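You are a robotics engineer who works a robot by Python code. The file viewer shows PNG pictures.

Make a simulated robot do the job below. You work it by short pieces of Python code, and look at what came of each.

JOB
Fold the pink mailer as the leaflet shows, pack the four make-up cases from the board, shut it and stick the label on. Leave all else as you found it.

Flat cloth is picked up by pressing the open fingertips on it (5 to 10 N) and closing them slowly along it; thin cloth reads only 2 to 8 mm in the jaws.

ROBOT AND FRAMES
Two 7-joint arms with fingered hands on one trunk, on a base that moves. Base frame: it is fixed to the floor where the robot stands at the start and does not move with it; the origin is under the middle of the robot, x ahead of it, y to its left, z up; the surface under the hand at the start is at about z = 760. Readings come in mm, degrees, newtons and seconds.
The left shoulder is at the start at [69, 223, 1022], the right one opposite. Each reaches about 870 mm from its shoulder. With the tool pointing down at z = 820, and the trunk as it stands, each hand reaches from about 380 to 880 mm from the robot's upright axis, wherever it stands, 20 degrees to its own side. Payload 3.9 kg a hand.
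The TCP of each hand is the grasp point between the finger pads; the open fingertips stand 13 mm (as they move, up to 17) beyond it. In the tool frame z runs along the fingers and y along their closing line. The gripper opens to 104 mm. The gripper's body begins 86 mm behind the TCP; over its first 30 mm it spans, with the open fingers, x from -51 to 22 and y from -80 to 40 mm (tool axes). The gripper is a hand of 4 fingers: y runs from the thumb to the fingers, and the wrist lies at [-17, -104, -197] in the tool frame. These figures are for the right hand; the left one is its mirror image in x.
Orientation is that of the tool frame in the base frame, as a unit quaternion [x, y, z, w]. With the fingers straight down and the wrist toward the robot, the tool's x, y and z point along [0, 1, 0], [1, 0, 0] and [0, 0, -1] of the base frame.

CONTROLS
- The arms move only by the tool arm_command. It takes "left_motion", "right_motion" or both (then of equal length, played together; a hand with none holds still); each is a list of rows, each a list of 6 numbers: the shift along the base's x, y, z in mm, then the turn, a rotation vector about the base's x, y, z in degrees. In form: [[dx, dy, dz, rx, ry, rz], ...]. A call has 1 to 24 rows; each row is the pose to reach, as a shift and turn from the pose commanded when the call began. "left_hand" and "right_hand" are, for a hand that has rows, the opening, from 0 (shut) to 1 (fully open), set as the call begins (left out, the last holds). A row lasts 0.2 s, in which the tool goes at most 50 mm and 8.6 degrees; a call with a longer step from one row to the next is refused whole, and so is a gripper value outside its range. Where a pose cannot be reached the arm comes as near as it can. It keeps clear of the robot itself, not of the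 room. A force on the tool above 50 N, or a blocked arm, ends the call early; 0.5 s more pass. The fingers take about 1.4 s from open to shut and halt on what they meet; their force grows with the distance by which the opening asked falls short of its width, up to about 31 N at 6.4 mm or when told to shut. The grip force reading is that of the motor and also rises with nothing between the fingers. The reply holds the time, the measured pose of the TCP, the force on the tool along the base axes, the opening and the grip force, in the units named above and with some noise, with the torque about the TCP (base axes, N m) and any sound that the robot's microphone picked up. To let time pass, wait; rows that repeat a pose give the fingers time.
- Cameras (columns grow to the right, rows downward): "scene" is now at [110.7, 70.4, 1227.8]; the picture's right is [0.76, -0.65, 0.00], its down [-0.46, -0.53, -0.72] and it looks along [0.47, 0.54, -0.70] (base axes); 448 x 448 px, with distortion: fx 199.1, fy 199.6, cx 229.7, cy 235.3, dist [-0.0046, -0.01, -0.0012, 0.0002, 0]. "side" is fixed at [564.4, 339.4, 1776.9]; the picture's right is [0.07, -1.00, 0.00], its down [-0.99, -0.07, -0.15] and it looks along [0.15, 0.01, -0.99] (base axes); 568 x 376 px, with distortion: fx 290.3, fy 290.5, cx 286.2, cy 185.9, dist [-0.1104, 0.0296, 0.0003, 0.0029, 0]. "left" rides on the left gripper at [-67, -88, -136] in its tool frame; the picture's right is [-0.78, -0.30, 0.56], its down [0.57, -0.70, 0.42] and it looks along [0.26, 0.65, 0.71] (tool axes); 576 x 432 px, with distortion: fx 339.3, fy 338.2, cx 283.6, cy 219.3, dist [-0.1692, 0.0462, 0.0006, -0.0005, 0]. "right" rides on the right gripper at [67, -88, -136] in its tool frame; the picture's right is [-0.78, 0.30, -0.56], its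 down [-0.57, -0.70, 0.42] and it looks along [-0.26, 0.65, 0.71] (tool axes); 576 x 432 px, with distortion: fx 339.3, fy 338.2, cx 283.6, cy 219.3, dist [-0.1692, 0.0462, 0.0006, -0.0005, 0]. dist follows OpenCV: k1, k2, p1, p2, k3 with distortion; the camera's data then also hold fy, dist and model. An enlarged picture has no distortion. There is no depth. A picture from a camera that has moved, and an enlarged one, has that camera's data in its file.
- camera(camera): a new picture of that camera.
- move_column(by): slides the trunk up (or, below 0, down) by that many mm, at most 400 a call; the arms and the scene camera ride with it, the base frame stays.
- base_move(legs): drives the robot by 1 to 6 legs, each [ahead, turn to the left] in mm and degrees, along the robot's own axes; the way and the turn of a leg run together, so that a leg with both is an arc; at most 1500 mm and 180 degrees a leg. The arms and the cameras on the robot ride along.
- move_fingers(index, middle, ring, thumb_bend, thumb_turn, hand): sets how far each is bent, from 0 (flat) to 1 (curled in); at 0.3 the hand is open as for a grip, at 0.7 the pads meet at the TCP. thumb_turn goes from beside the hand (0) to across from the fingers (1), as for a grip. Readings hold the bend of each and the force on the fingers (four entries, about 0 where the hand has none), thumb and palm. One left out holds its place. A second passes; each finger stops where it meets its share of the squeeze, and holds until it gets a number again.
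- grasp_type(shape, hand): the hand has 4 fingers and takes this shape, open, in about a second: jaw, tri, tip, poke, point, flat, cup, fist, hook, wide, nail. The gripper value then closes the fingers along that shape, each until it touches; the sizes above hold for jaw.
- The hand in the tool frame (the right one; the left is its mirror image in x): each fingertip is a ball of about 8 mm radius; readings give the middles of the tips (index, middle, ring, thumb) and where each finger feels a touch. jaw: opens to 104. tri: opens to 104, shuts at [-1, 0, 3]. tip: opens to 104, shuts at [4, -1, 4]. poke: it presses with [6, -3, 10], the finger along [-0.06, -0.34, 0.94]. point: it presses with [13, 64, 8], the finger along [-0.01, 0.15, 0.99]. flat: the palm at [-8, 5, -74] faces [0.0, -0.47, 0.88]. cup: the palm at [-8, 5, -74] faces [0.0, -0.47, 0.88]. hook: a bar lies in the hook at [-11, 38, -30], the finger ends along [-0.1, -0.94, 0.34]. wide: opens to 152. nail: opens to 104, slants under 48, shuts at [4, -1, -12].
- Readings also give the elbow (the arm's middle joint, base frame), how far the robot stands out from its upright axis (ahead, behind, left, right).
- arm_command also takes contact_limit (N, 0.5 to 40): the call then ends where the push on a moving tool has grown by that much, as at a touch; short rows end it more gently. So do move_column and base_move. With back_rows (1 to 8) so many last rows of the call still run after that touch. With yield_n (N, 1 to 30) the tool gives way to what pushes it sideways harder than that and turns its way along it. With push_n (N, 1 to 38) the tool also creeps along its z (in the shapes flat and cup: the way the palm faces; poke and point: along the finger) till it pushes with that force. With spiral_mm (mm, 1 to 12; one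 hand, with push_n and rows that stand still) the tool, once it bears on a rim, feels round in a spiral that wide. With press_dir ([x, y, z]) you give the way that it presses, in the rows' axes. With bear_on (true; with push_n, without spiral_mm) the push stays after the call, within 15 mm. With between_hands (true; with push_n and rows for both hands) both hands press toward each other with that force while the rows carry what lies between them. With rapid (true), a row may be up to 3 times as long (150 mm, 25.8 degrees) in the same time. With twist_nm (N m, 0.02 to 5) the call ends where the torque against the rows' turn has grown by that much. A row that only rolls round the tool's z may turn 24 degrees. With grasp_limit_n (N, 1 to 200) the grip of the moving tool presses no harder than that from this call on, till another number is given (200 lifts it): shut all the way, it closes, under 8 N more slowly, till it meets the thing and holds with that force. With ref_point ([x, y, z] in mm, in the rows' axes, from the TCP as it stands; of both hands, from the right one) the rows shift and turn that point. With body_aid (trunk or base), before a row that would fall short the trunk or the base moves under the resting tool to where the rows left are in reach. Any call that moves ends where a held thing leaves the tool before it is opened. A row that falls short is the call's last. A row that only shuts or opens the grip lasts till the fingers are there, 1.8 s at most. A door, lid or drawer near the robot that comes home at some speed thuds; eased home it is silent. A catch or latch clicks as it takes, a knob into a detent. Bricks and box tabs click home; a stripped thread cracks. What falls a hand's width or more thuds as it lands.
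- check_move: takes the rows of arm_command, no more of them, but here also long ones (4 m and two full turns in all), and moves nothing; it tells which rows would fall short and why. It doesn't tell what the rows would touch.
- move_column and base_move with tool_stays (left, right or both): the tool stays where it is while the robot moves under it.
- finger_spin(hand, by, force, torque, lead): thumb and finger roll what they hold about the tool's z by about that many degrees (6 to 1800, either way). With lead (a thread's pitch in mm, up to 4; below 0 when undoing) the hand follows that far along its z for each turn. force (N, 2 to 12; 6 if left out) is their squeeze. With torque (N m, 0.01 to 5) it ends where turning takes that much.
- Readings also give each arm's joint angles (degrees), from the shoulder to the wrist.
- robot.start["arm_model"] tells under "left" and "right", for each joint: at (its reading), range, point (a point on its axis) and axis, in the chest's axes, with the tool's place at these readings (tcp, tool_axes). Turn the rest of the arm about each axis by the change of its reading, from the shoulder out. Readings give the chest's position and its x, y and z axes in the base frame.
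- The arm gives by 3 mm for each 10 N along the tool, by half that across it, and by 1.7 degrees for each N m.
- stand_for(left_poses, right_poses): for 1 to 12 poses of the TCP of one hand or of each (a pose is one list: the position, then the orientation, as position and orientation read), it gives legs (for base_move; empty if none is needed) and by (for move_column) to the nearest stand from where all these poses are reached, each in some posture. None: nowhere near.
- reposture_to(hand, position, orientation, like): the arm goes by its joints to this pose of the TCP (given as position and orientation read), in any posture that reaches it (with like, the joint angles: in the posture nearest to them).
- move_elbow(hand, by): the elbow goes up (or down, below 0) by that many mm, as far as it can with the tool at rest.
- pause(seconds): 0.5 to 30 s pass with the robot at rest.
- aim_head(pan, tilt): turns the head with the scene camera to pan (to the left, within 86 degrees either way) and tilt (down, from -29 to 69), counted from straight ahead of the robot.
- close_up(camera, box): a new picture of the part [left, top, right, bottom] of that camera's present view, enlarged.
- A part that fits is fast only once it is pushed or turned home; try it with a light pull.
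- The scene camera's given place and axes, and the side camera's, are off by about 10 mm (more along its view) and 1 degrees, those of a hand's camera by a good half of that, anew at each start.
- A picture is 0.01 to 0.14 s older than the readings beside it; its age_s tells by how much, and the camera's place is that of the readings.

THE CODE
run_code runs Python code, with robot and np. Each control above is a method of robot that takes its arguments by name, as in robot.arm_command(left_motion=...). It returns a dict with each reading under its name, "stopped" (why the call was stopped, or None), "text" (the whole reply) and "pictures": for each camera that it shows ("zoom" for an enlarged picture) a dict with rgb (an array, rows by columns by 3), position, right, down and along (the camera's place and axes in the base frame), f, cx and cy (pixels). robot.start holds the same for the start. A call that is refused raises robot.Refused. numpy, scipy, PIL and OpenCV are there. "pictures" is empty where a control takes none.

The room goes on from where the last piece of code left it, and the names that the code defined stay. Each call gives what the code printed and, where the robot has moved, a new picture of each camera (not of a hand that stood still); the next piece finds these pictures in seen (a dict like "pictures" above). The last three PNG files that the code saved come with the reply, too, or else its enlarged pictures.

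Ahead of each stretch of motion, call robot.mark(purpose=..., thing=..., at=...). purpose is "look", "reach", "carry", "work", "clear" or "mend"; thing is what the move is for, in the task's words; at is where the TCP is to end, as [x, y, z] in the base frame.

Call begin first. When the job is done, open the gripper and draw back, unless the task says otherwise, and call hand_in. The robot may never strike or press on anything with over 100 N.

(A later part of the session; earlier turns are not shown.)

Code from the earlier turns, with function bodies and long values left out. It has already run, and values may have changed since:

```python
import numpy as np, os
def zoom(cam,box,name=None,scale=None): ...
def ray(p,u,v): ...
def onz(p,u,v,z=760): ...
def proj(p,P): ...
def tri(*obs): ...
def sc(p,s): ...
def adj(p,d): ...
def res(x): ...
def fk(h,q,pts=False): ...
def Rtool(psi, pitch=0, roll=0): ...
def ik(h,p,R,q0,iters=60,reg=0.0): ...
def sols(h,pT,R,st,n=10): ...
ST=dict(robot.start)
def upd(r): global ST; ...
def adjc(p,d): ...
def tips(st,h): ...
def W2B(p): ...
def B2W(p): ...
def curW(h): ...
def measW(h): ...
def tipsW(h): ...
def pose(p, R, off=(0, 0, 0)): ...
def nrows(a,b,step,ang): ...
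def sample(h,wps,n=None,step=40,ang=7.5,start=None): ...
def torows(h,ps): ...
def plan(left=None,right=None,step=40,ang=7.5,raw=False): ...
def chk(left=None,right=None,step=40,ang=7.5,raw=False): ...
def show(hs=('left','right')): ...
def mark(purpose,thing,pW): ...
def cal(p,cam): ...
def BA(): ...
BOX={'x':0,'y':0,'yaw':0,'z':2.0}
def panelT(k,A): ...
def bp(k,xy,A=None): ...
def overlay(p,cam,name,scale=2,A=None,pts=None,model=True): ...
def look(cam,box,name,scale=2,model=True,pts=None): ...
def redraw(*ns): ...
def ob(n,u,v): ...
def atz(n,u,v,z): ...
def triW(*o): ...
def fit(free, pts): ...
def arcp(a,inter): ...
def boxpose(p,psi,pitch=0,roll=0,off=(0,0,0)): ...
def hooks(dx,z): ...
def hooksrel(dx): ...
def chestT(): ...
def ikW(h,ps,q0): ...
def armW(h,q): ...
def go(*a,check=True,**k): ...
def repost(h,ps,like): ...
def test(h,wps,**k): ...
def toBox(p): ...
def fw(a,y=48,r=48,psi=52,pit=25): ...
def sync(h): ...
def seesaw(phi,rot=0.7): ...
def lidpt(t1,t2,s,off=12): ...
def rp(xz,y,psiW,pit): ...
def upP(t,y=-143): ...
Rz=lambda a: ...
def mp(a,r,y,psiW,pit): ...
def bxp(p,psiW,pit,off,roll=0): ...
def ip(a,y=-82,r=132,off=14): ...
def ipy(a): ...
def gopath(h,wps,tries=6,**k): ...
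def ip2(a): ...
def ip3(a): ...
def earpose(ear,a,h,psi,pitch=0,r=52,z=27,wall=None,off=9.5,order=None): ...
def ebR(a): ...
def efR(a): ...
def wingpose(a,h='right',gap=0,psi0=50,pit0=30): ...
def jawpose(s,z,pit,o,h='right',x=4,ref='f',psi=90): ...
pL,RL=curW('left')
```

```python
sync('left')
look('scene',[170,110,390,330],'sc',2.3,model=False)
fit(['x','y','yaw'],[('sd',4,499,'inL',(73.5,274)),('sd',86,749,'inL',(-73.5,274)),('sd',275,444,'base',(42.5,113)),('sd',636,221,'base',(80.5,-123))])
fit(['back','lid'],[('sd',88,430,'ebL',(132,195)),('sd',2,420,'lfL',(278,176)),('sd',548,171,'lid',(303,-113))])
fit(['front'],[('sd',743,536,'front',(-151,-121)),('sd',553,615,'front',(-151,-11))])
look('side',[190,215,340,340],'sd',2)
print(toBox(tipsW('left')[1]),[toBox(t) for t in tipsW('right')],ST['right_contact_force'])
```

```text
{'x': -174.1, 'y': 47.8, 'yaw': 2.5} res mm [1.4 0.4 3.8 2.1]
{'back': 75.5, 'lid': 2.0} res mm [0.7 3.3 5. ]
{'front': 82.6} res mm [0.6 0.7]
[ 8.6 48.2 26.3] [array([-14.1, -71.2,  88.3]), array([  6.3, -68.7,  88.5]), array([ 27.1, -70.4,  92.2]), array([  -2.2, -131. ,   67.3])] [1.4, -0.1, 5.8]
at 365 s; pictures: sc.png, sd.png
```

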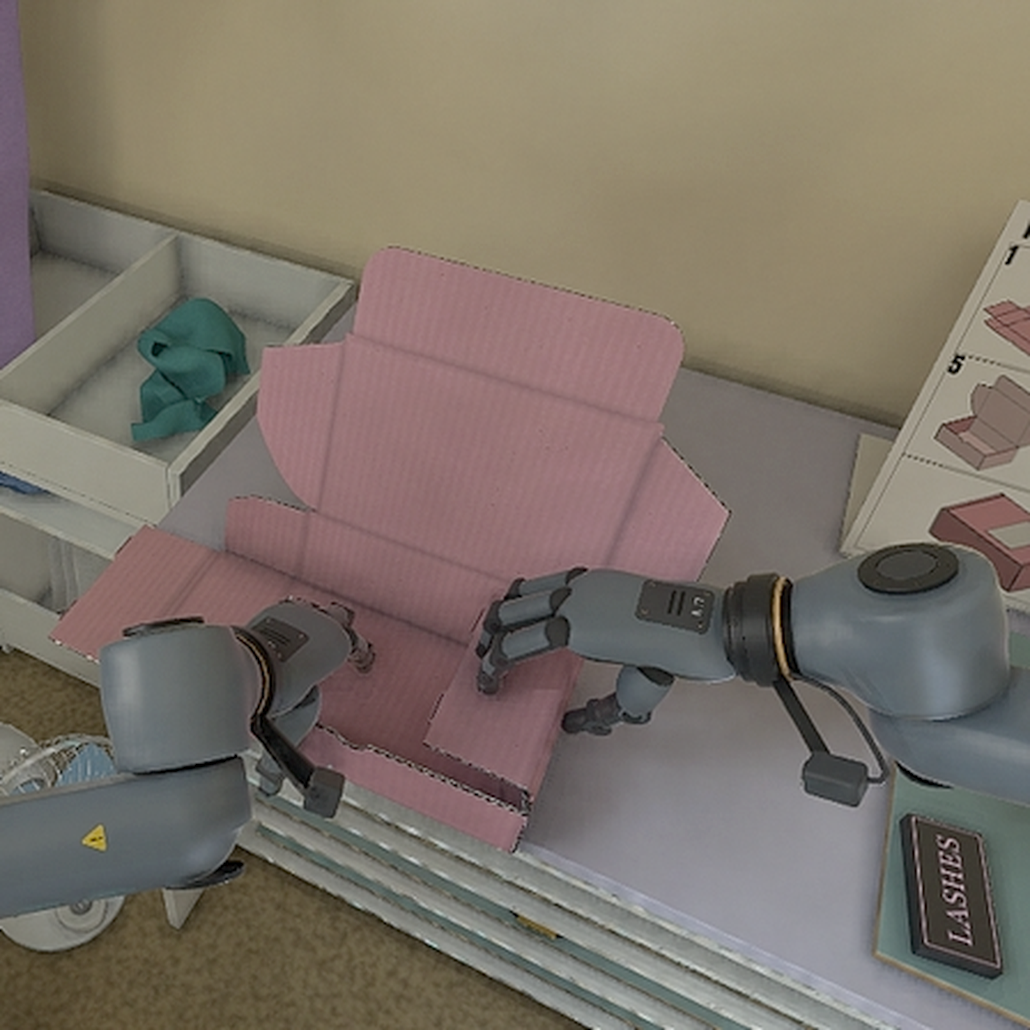

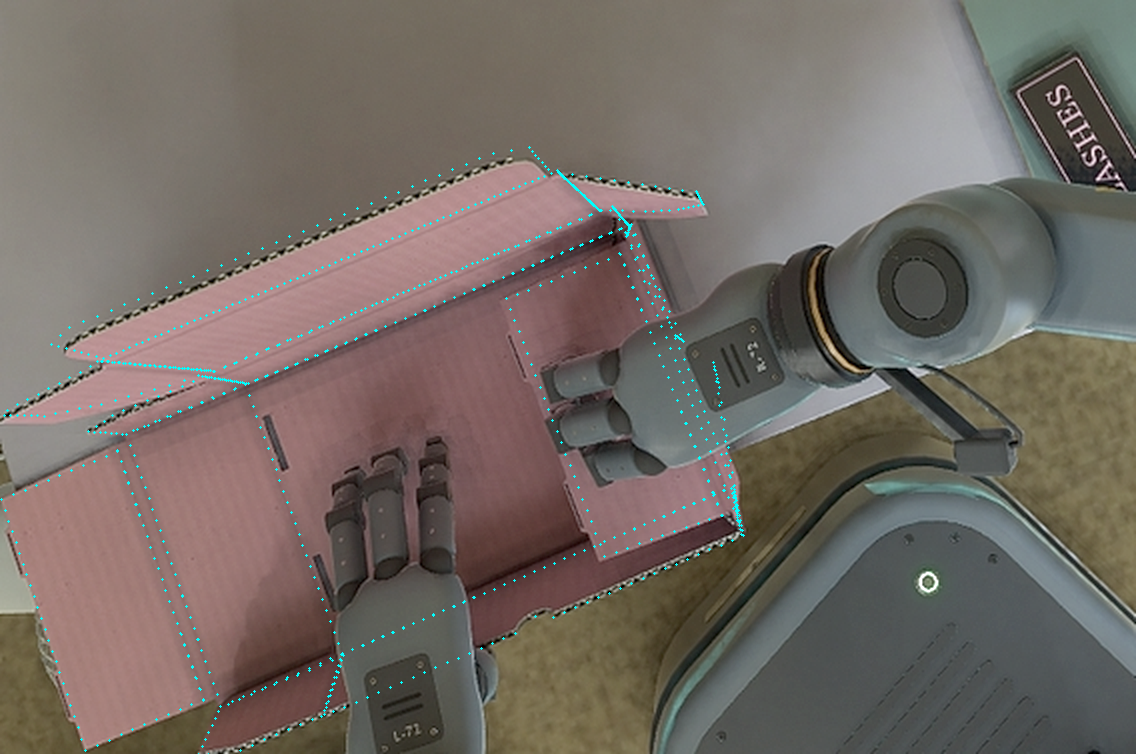

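```python
pL,RL=curW('left')
JM=(11,60,4)
def lp(x,z,pit,y=50): return boxpose((x,y,z),0,pit,0,JM)
W_=[(pL+np.array([8,0,3]),RL),(pL+np.array([12,0,45]),RL),lp(24,125,12),lp(62,235,20),lp(112,305,25),lp(165,312,25),lp(180,290,25),lp(178,264,25)]
print(test('left',W_+[lp(90,264,25)]))
r=go(left=W_,step=35)
look('side',[150,160,350,360],'sd',2)
look('scene',[170,110,390,330],'sc',2.3)
```

```text
every row is in reach
>> ['right_touch: [-, [-11.0, 28.8, 12.7], -, -]']
left W [-53.1  89.8 241.9] cmd [-54.   92.1 242.3] F [-0.6  0.5 -0.1] w 93.0 ff [0.1, 0.0, 0.0, 0.0, 0.1, 0.1] q [ 57.  29. -55.  98.  18. -59.  54.] elb [-520.3  272.1  276. ]
   tipsW [[1.4, 79.8, 264.7], [2.3, 102.4, 264.9], [-0.3, 127.2, 267.4], [-106.7, 87.5, 216.2]] bend [0.31, 0.3, 0.3, 0.36, 0.98]
at 373 s; pictures: scene, left, side, sd.png, sc.png
```

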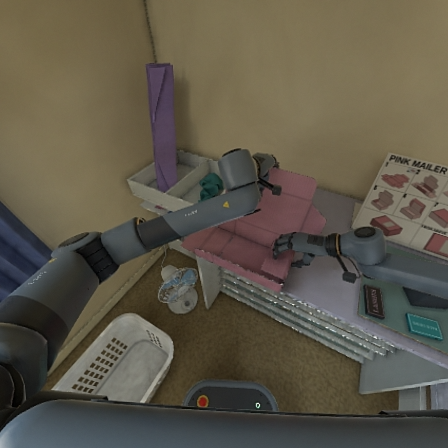

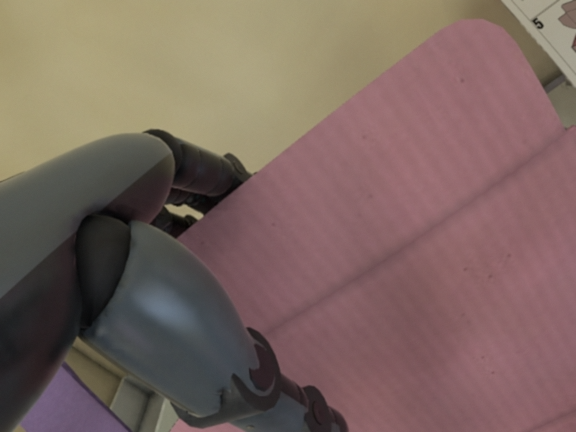

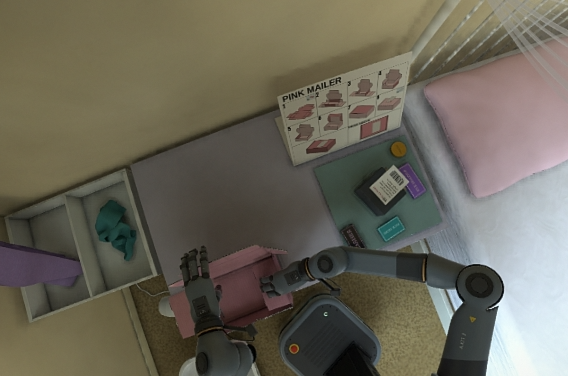

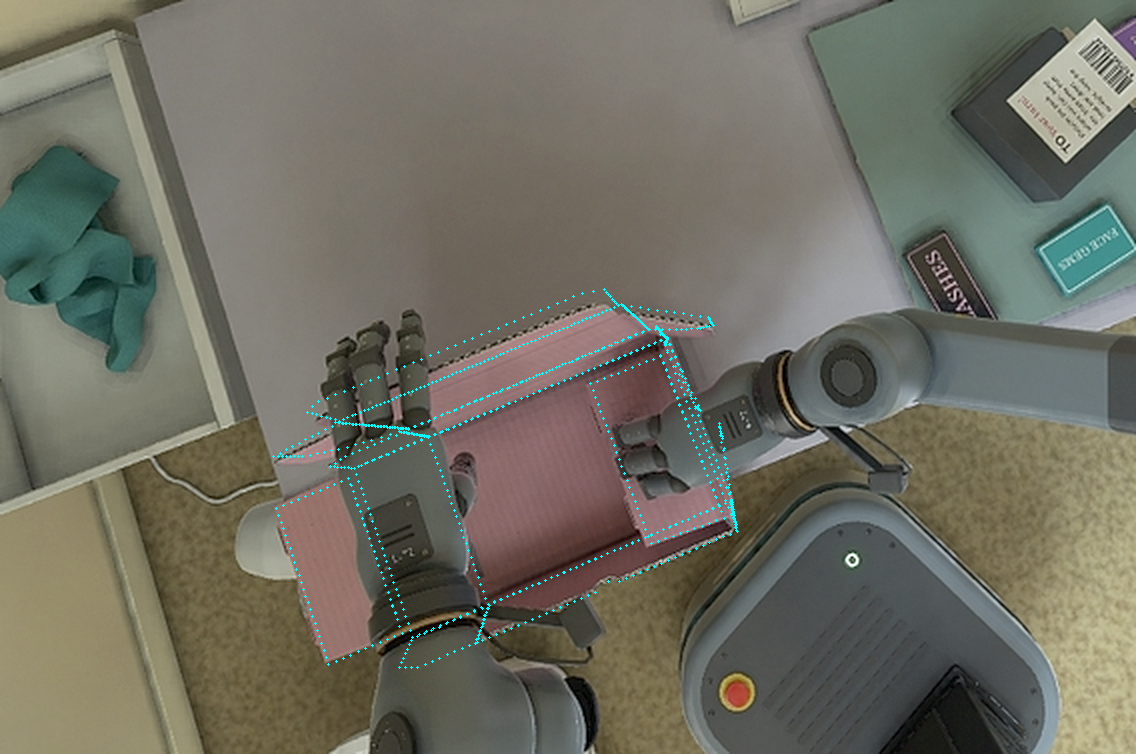

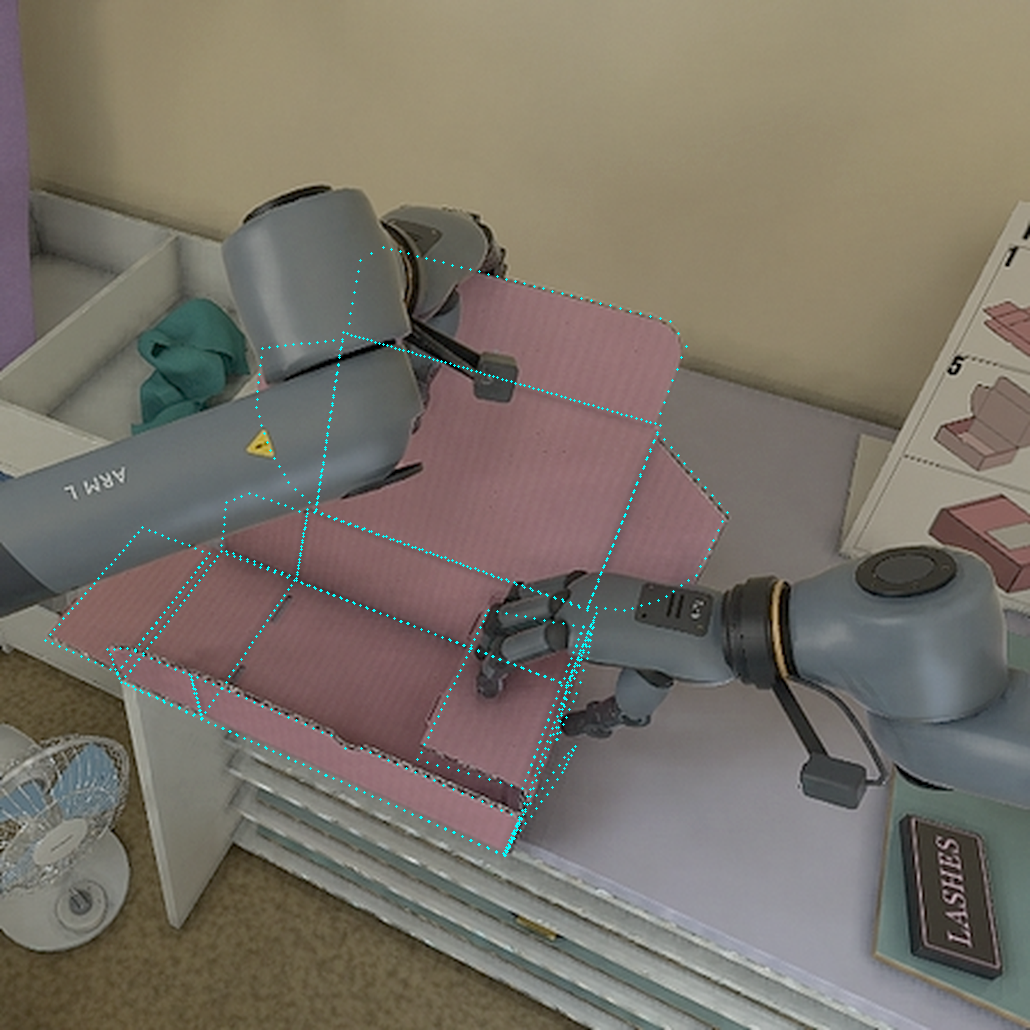

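```python
mark('work','back wall of the mailer (hold upright)',lp(102,266,25)[0])
r=go(left=[lp(150,265,25),lp(102,266,25)],step=12)
show(['right'])
BOX.update(back=87,lid=3,front=84)
look('side',[190,215,340,340],'sd',2)
look('right',[40,130,480,432],'rt',2,model=False)
```

```text
>> ['left_touch: [[-12.1, 35.0, -37.6], -, -, -]', 'right_touch: [-, [-11.1, 29.3, 12.9], -, [0.6, -25.1, 4.8]]']
left W [-129.7   89.5  246.3] cmd [-129.9   88.8  244.3] F [ 1.7 -0.6  4.6] w 92.2 ff [3.0, 0.1, 0.0, 0.0, 0.0, 0.0] q [ 50.  38. -54. 117.  14. -66.  58.] elb [-567.6  303.2  262.5]
   tipsW [[-84.1, 80.7, 262.8], [-74.6, 102.7, 269.8], [-77.5, 127.5, 272.2], [-183.1, 86.7, 220.1]] bend [0.38, 0.3, 0.3, 0.36, 0.98]
right W [-172.4  -55.5   79.9] cmd [-174.6  -56.8   79. ] F [ 0.7 -1.7  0.9] w 46.7 ff [0.0, 1.9, 0.0, 0.0, 1.4, 0.7] q [ 43.  82. -76. 107. -21.  24.  81.] elb [-294.2 -493.7  371.3]
   tipsW [[-184.6, -26.3, 87.0], [-163.2, -24.4, 87.2], [-143.4, -23.7, 90.6], [-170.1, -84.9, 66.3]] bend [0.52, 0.52, 0.52, 0.52, 1.0]
at 378 s; pictures: scene, left, side, sd.png, rt.png
```

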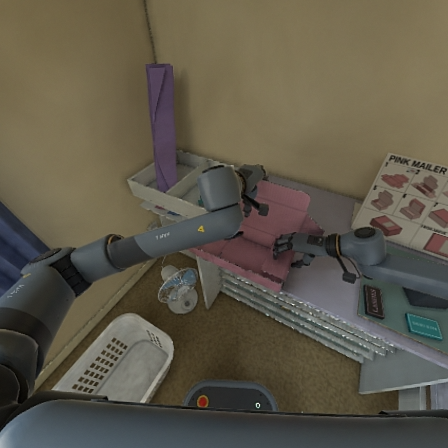

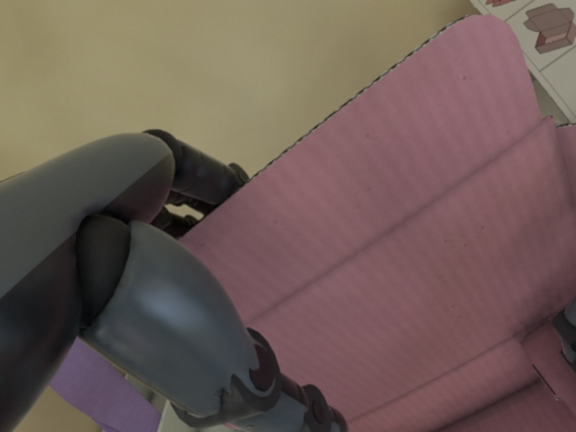

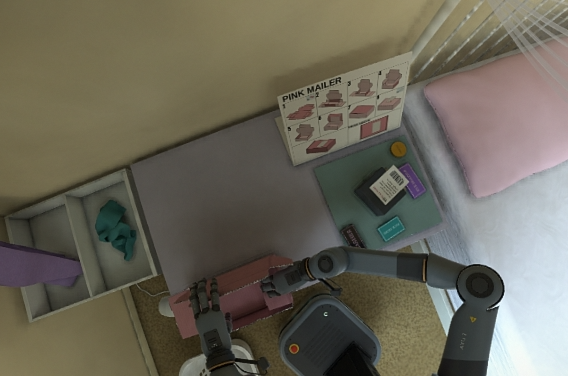

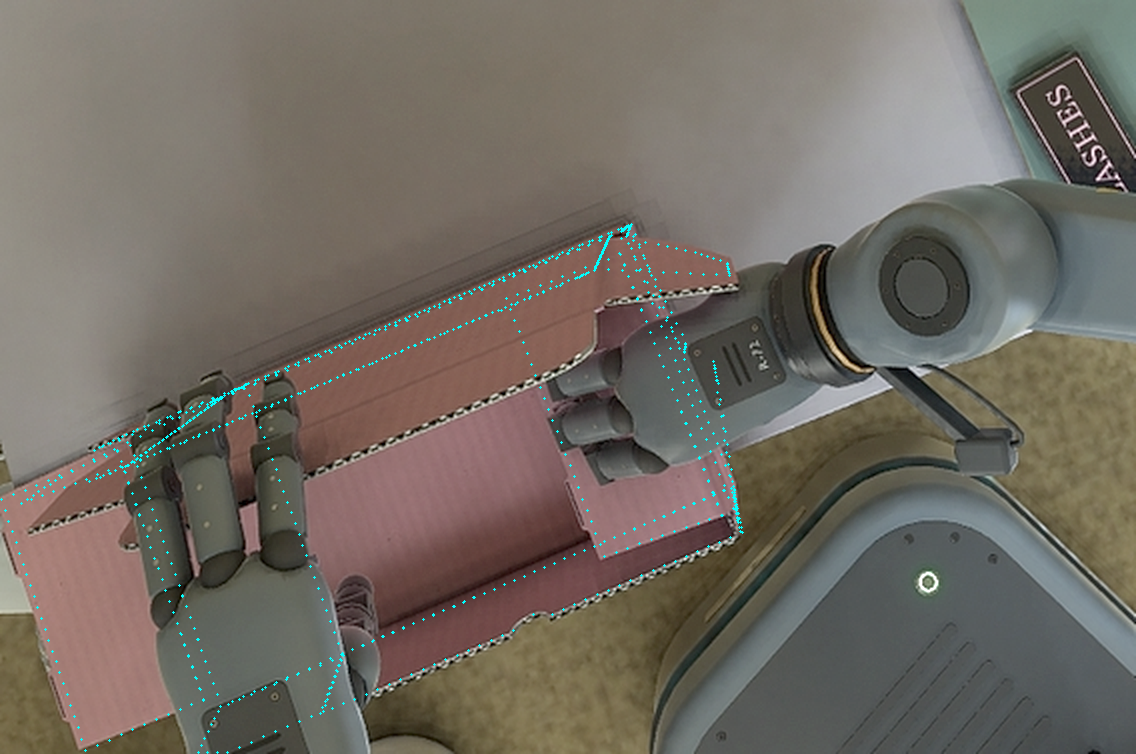

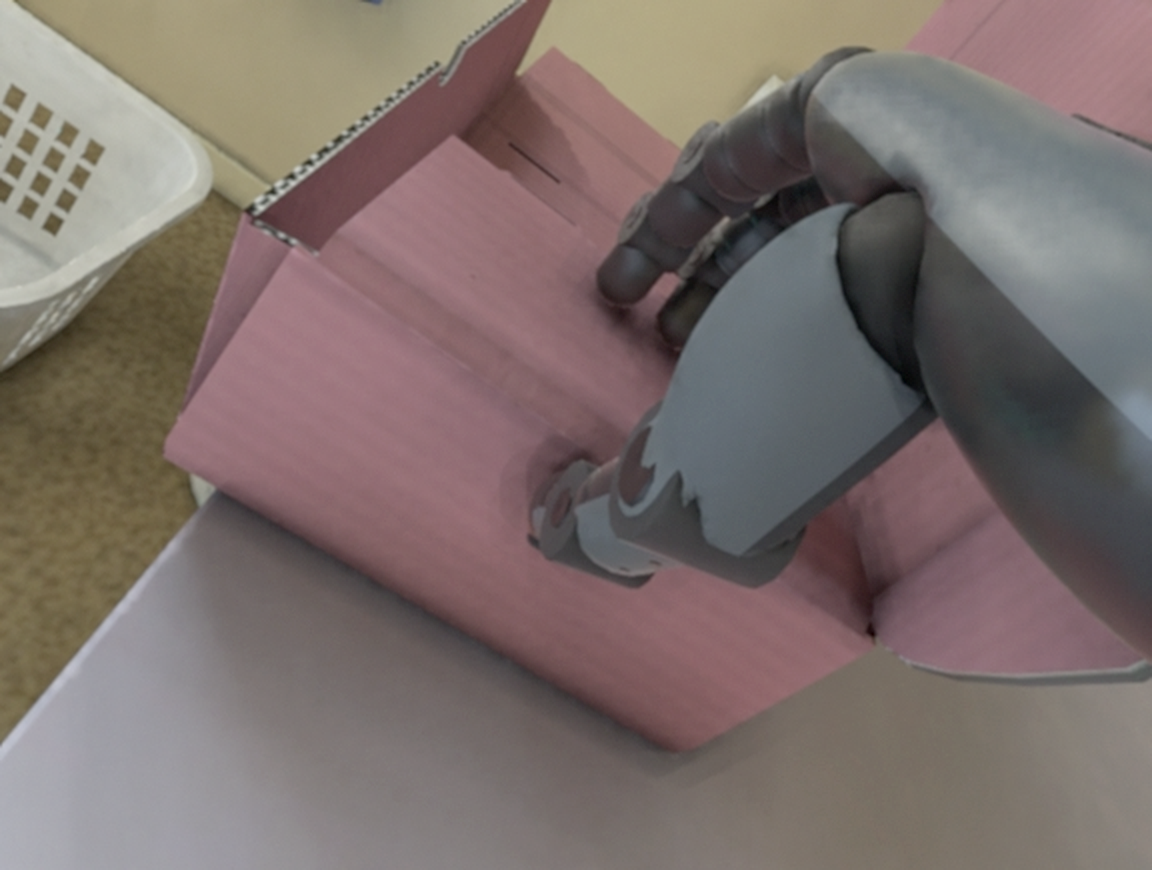

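```python
pL,RL=curW('left')
r=go(left=[(pL+np.array([14,0,4]),RL)],step=8,left_hand=1.0)
sync('right');print([toBox(t) for t in tipsW('right')])
C_=[jawpose(-49,80,20,.45),jawpose(-48,70,18,.45),jawpose(-49,60,16,.45),jawpose(-50,52,13,.45)]
mark('work','right inner wall of the mailer',jawpose(-19,28,10,.2)[0])
r=go(right=C_,step=6,contact_limit=7)
print([toBox(t) for t in tipsW('right')])
BOX.update(back=89,lid=4,sideR=87,spR=70,inR=65)
look('side',[190,215,340,340],'sd',2,model=False)
look('scene',[230,220,330,320],'sc',2.2,model=False)
```

```text
>> ['right_touch: [-, [-11.0, 30.2, 12.8], -, [-1.3, -23.7, 4.7]]']
left W [-115.    90.5  248.7] cmd [-115.9   88.8  248.3] F [ 0.5 -0.1 -0.5] w 92.5 ff [0.1, 0.1, 0.0, 0.0, 0.0, 0.0] q [ 51.  36. -54. 114.  16. -66.  57.] elb [-556.4  302.2  266.5]
   tipsW [[-64.6, 81.3, 268.0], [-59.8, 103.5, 271.9], [-62.5, 128.3, 274.3], [-168.5, 87.9, 222.8]] bend [0.35, 0.3, 0.3, 0.36, 0.98]
[array([-13.5, -73.2,  86.6]), array([  8. , -72.3,  86.9]), array([ 27.7, -72.4,  90.3]), array([  -1.4, -132.2,   67.1])]
>> ['right_touch: [[9.8, 26.7, 8.1], [-11.1, 28.8, 11.4], -, -]']
right W [-176.7  -54.4   49.3] cmd [-176.6  -55.4   48.8] F [0.2 1.7 4. ] w 47.3 ff [0.8, 2.4, 0.0, 0.0, 0.0, 0.1] q [ 51.  80. -87. 106. -29.  19.  91.] elb [-276.7 -478.1  376.7]
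   tipsW [[-188.0, -24.3, 53.0], [-166.5, -23.0, 53.2], [-146.8, -22.5, 56.9], [-175.5, -86.5, 38.5]] bend [0.52, 0.52, 0.52, 0.52, 1.0]
[array([-17. , -71.4,  53. ]), array([  4.5, -71.1,  53.2]), array([ 24.2, -71.4,  56.9]), array([  -7.3, -134.1,   38.5])]
at 387 s; pictures: scene, right, left, side, sd.png, sc.png
```

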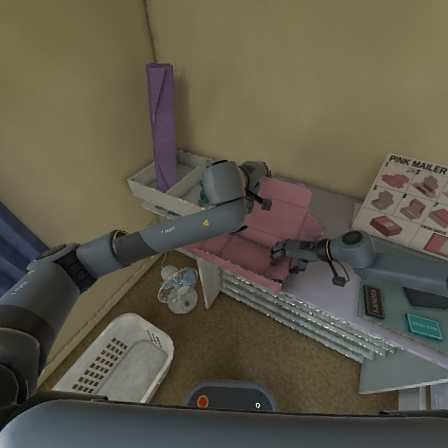

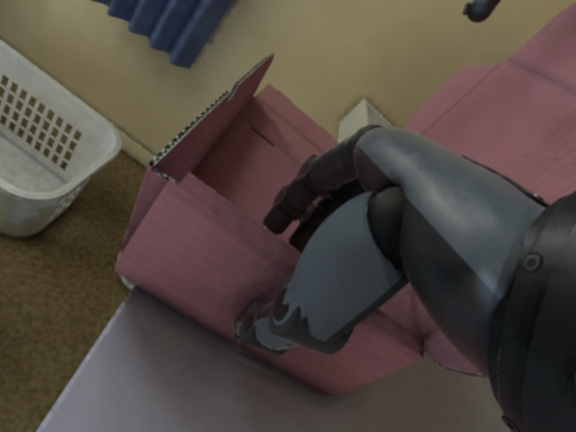

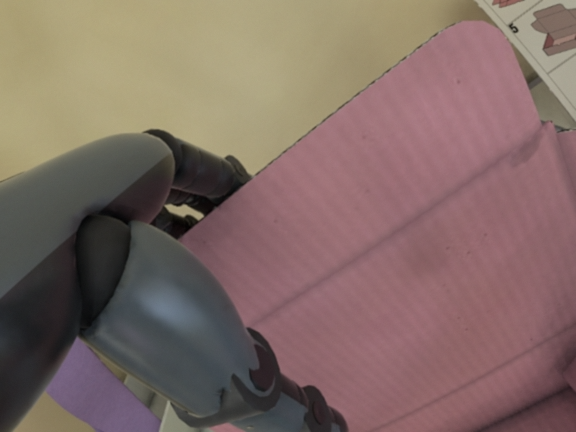

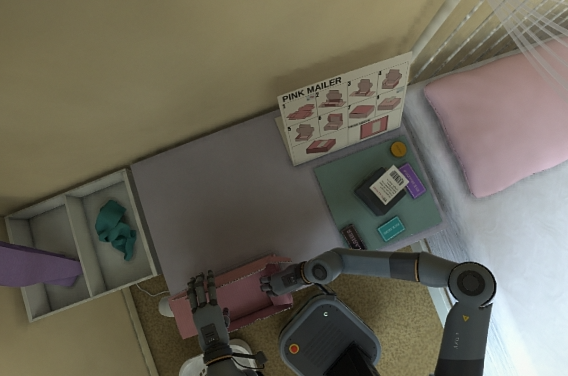

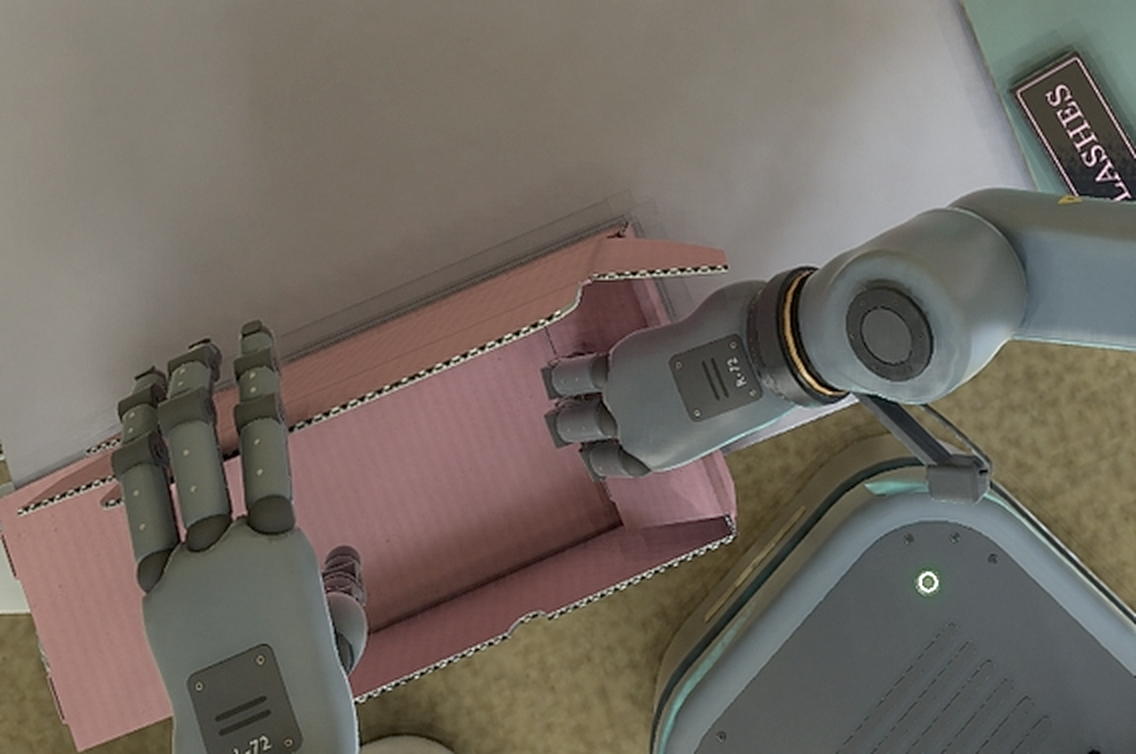

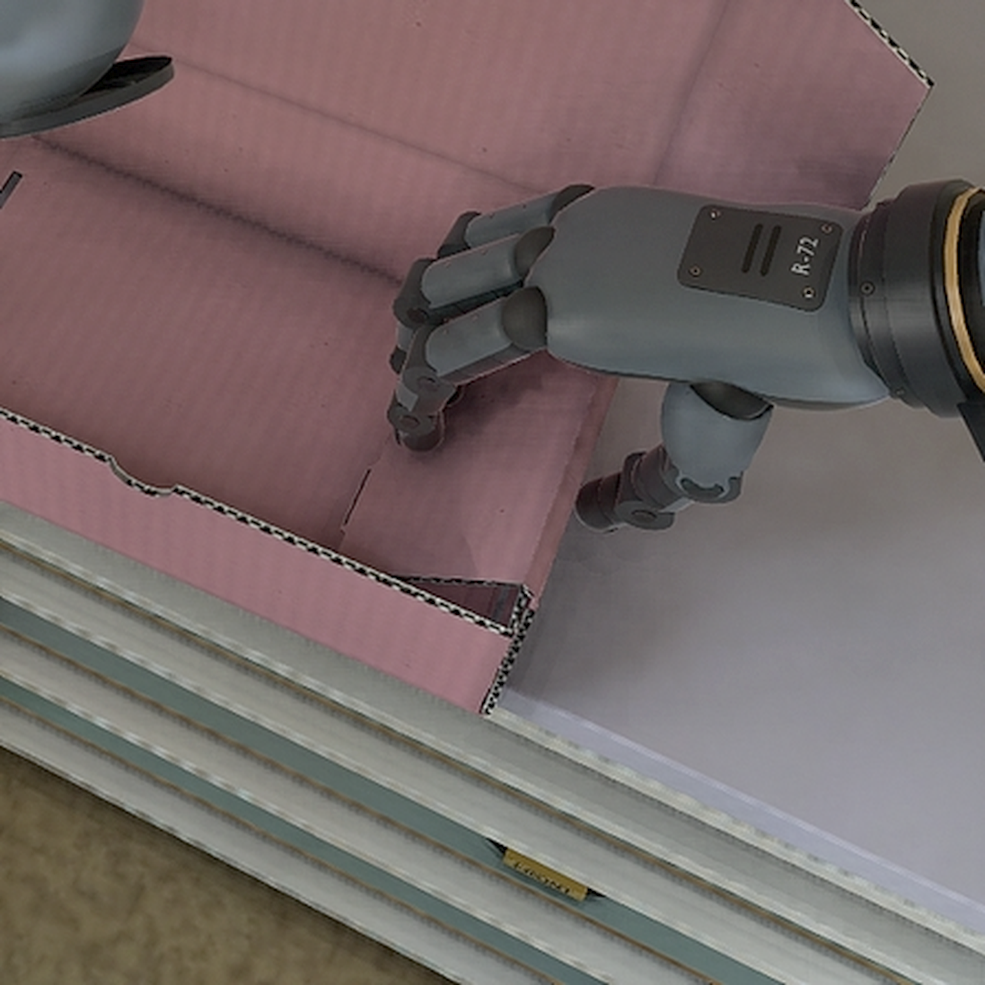

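```python
for o,zt in((.34,35),(.23,34)):
    w=jawpose(10.5,zt,12,o,ref='t')
    r=go(right=[w,w],raw=True,right_hand=o,grasp_limit_n=14)
    print([toBox(t) for t in tipsW('right')],[l for l in r['text'].split('\n') if 'sound' in l or 'click' in l])
look('side',[190,215,340,340],'sd',2,model=False)
look('scene',[230,220,330,320],'sc',2.2,model=False)
```

```text
>> ['left_touch: [[-12.2, 33.5, -37.0], -, -, -]', 'right_touch: [[9.8, 24.2, 8.2], [-11.0, 23.8, 6.4], [-32.1, 22.2, 4.0], [-0.5, -20.2, 4.2]]']
right W [-176.7  -57.1   42.5] cmd [-176.4  -59.1   42.4] F [-0.3  1.4  3.7] w 42.2 ff [3.1, 1.0, 1.1, 0.0, 1.9, 0.0] q [ 52.  80. -88. 105. -30.  19.  91.] elb [-277.2 -476.3  377.9]
   tipsW [[-187.7, -28.1, 45.1], [-167.1, -26.5, 45.3], [-146.1, -28.0, 47.5], [-175.3, -82.3, 33.9]] bend [0.53, 0.53, 0.55, 0.55, 1.0]
[array([-16.9, -75.2,  45.1]), array([  3.7, -74.6,  45.3]), array([ 24.6, -76.9,  47.5]), array([  -6.9, -129.9,   33.9])] []
>> ['left_touch: [[-12.1, 32.6, -37.2], -, -, -]', 'right_touch: [[9.3, 23.3, 6.8], [-11.4, 23.2, 6.1], [-32.1, 21.4, 3.1], [-0.1, -19.2, 4.6]]']
right W [-176.1  -62.7   42. ] cmd [-176.2  -64.5   40.3] F [-0.2  2.5  4. ] w 39.6 ff [3.8, 0.9, 1.1, 0.0, 2.0, 0.0] q [ 51.  80. -87. 106. -29.  19.  90.] elb [-278.3 -480.4  379. ]
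   tipsW [[-186.2, -35.1, 44.2], [-165.7, -32.9, 44.5], [-145.7, -35.4, 48.2], [-175.2, -87.2, 34.5]] bend [0.54, 0.53, 0.56, 0.55, 1.0]
[array([-15.7, -82.3,  44.2]), array([  4.8, -81. ,  44.5]), array([ 24.7, -84.4,  48.2]), array([  -6.9, -134.8,   34.5])] []
at 394 s; pictures: scene, right, side, sd.png, sc.png
```

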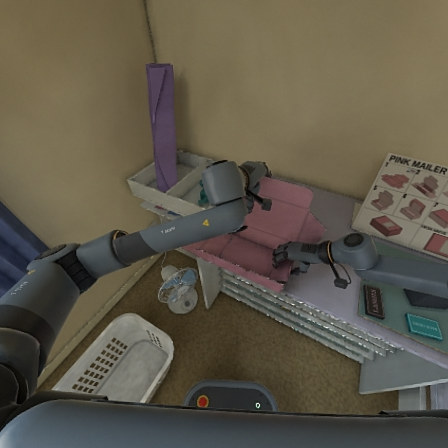

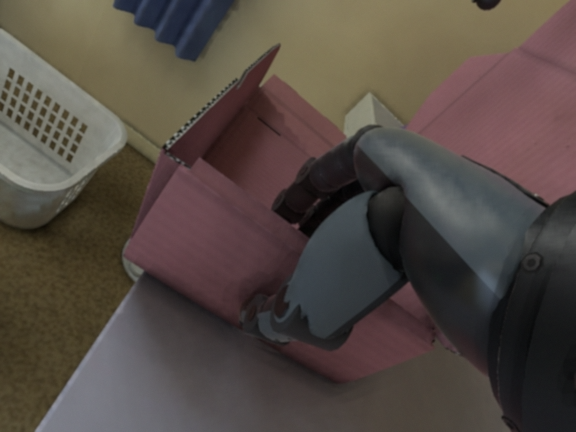

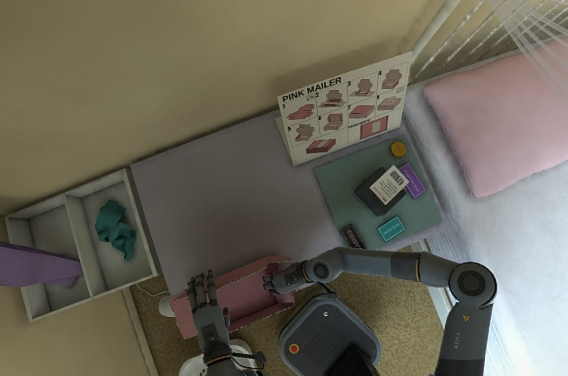

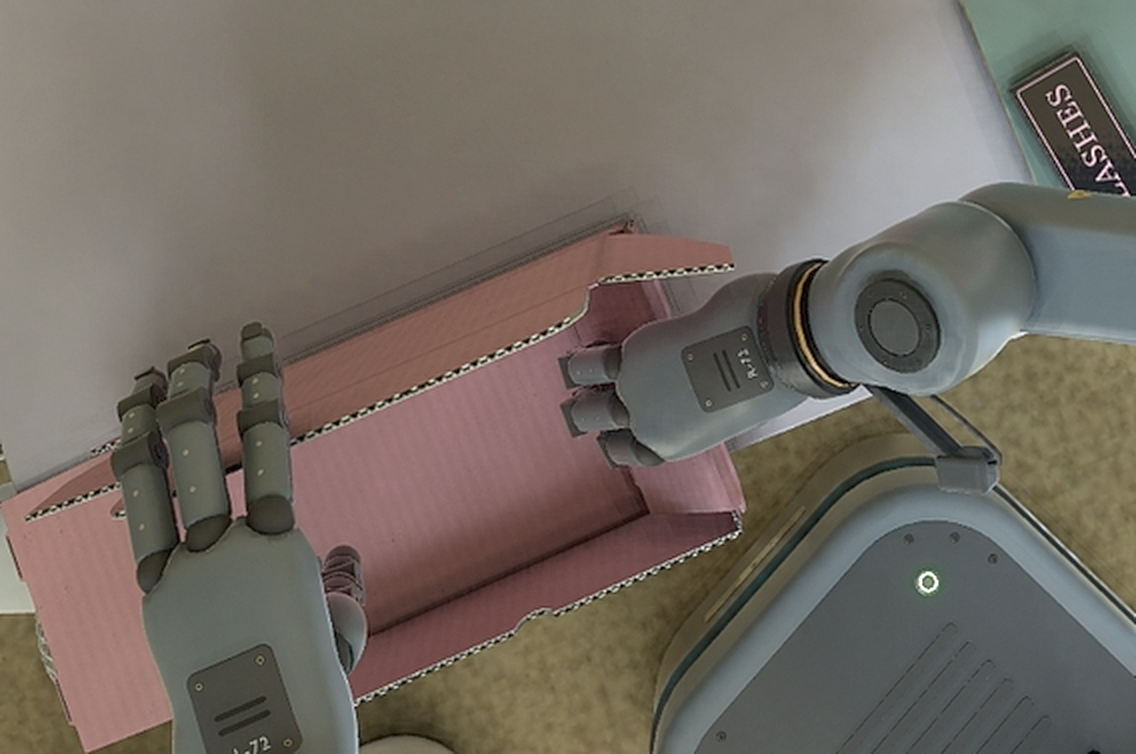

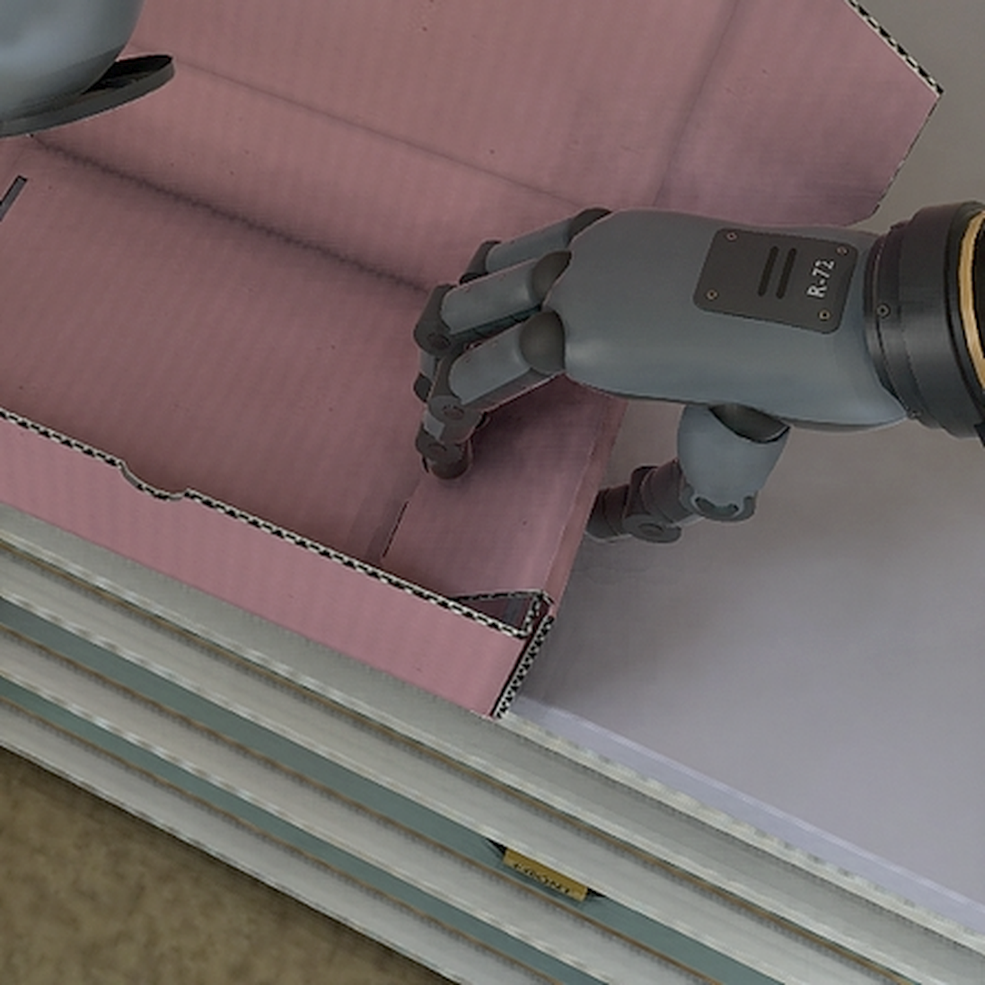

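```python
print(ST['right_finger_force'],ST['right_gripper_width'])
def snd(r): return [l for l in r['text'].split('\n') if 'sound' in l.lower() or 'click' in l.lower() or 'microphone' in l.lower() or 'heard' in l.lower()]
r=upd(robot.move_fingers(index=.66,middle=.66,ring=.66,hand='right'))
show(['right']);print([toBox(t) for t in tipsW('right')],snd(r),ST['right_finger_force'])
look('side',[190,215,340,340],'sd',2,model=False)
look('scene',[230,220,330,320],'sc',2.2,model=False)
```

```text
4.9 39.6
right W [-176.2  -62.9   42.4] cmd [-176.2  -64.5   40.3] F [0.3 1.6 5.5] w 38.8 ff [2.7, 1.5, 1.8, 0.1, 2.2, 0.0] q [ 51.  80. -87. 106. -29.  19.  90.] elb [-278.3 -480.4  379. ]
   tipsW [[-186.3, -36.3, 43.6], [-165.9, -35.3, 43.8], [-145.0, -36.6, 47.3], [-175.2, -87.9, 33.5]] bend [0.54, 0.55, 0.56, 0.56, 1.0]
[array([-15.8, -83.5,  43.6]), array([  4.6, -83.4,  43.8]), array([ 25.4, -85.6,  47.3]), array([  -7. , -135.5,   33.5])] [] 4.1
at 399 s; pictures: scene, side, sd.png, sc.png
```

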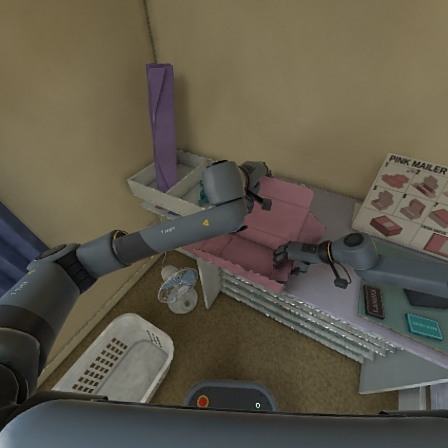

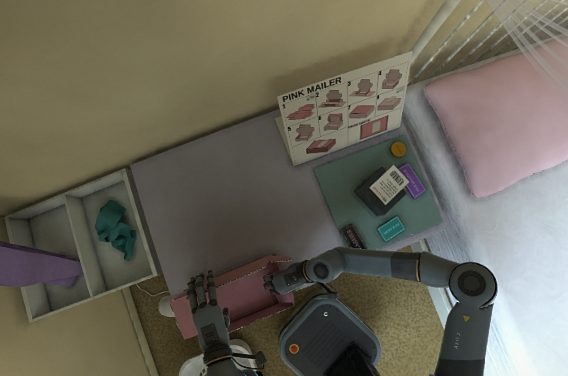

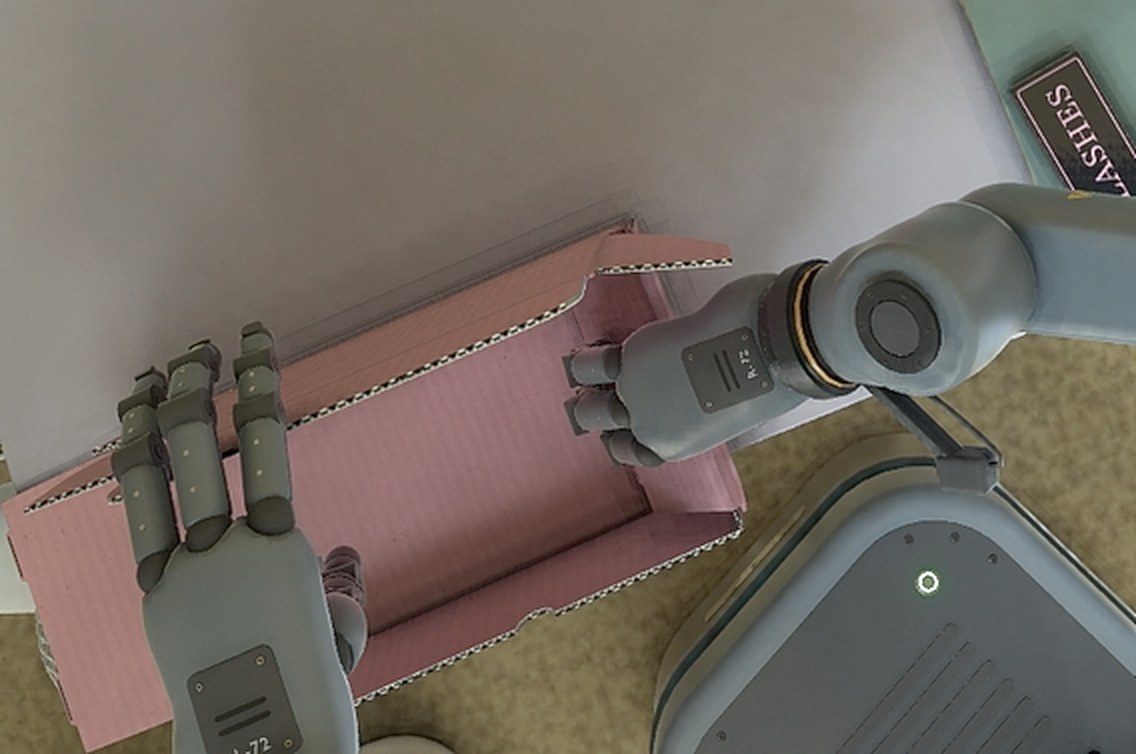

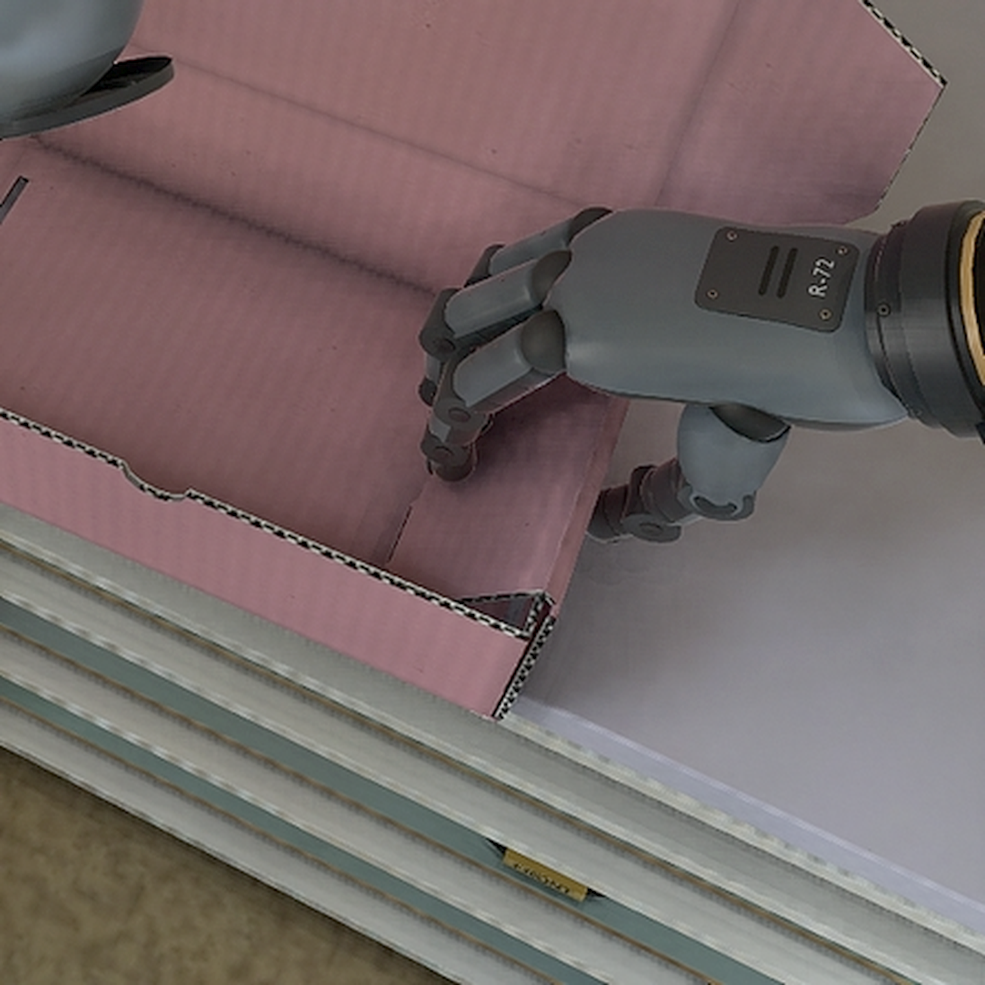

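```python
pR,RR=curW('right')
w=(pR+np.array([0,1,1]),RR)
r=go(right=[w,w,w,w],raw=True,right_hand=0,grasp_limit_n=200)
print([toBox(t) for t in tipsW('right')],snd(r),ST['right_finger_force'])
look('side',[190,215,340,340],'sd',2,model=False)
look('scene',[230,220,330,320],'sc',2.2,model=False)
```

```text
>> ['left_mean force: [0.06, 0.39, 0.38]', 'right_mean force: [0.1, -0.59, 1.23]', 'right_touch: [[9.2, 17.1, 5.3], [-11.1, 18.7, 6.0], [-31.4, 16.6, 1.9], [-0.7, -17.0, 3.7]]']
right W [-176.6  -63.9   40.1] cmd [-176.2  -63.5   41.3] F [-0.8  0.6  0.8] w 27.1 ff [14.3, 6.9, 3.1, 0.0, 27.4, 0.1] q [ 51.  80. -88. 106. -30.  19.  91.] elb [-276.4 -478.6  376.6]
   tipsW [[-187.2, -40.6, 41.7], [-166.6, -40.2, 40.9], [-146.9, -40.8, 44.4], [-175.6, -84.9, 33.9]] bend [0.58, 0.58, 0.59, 0.6, 1.0]
[array([-16.9, -87.7,  41.7]), array([  3.7, -88.3,  40.9]), array([ 23.3, -89.7,  44.4]), array([  -7.3, -132.5,   33.9])] [] 31.6
at 405 s; pictures: scene, right, side, sd.png, sc.png
```

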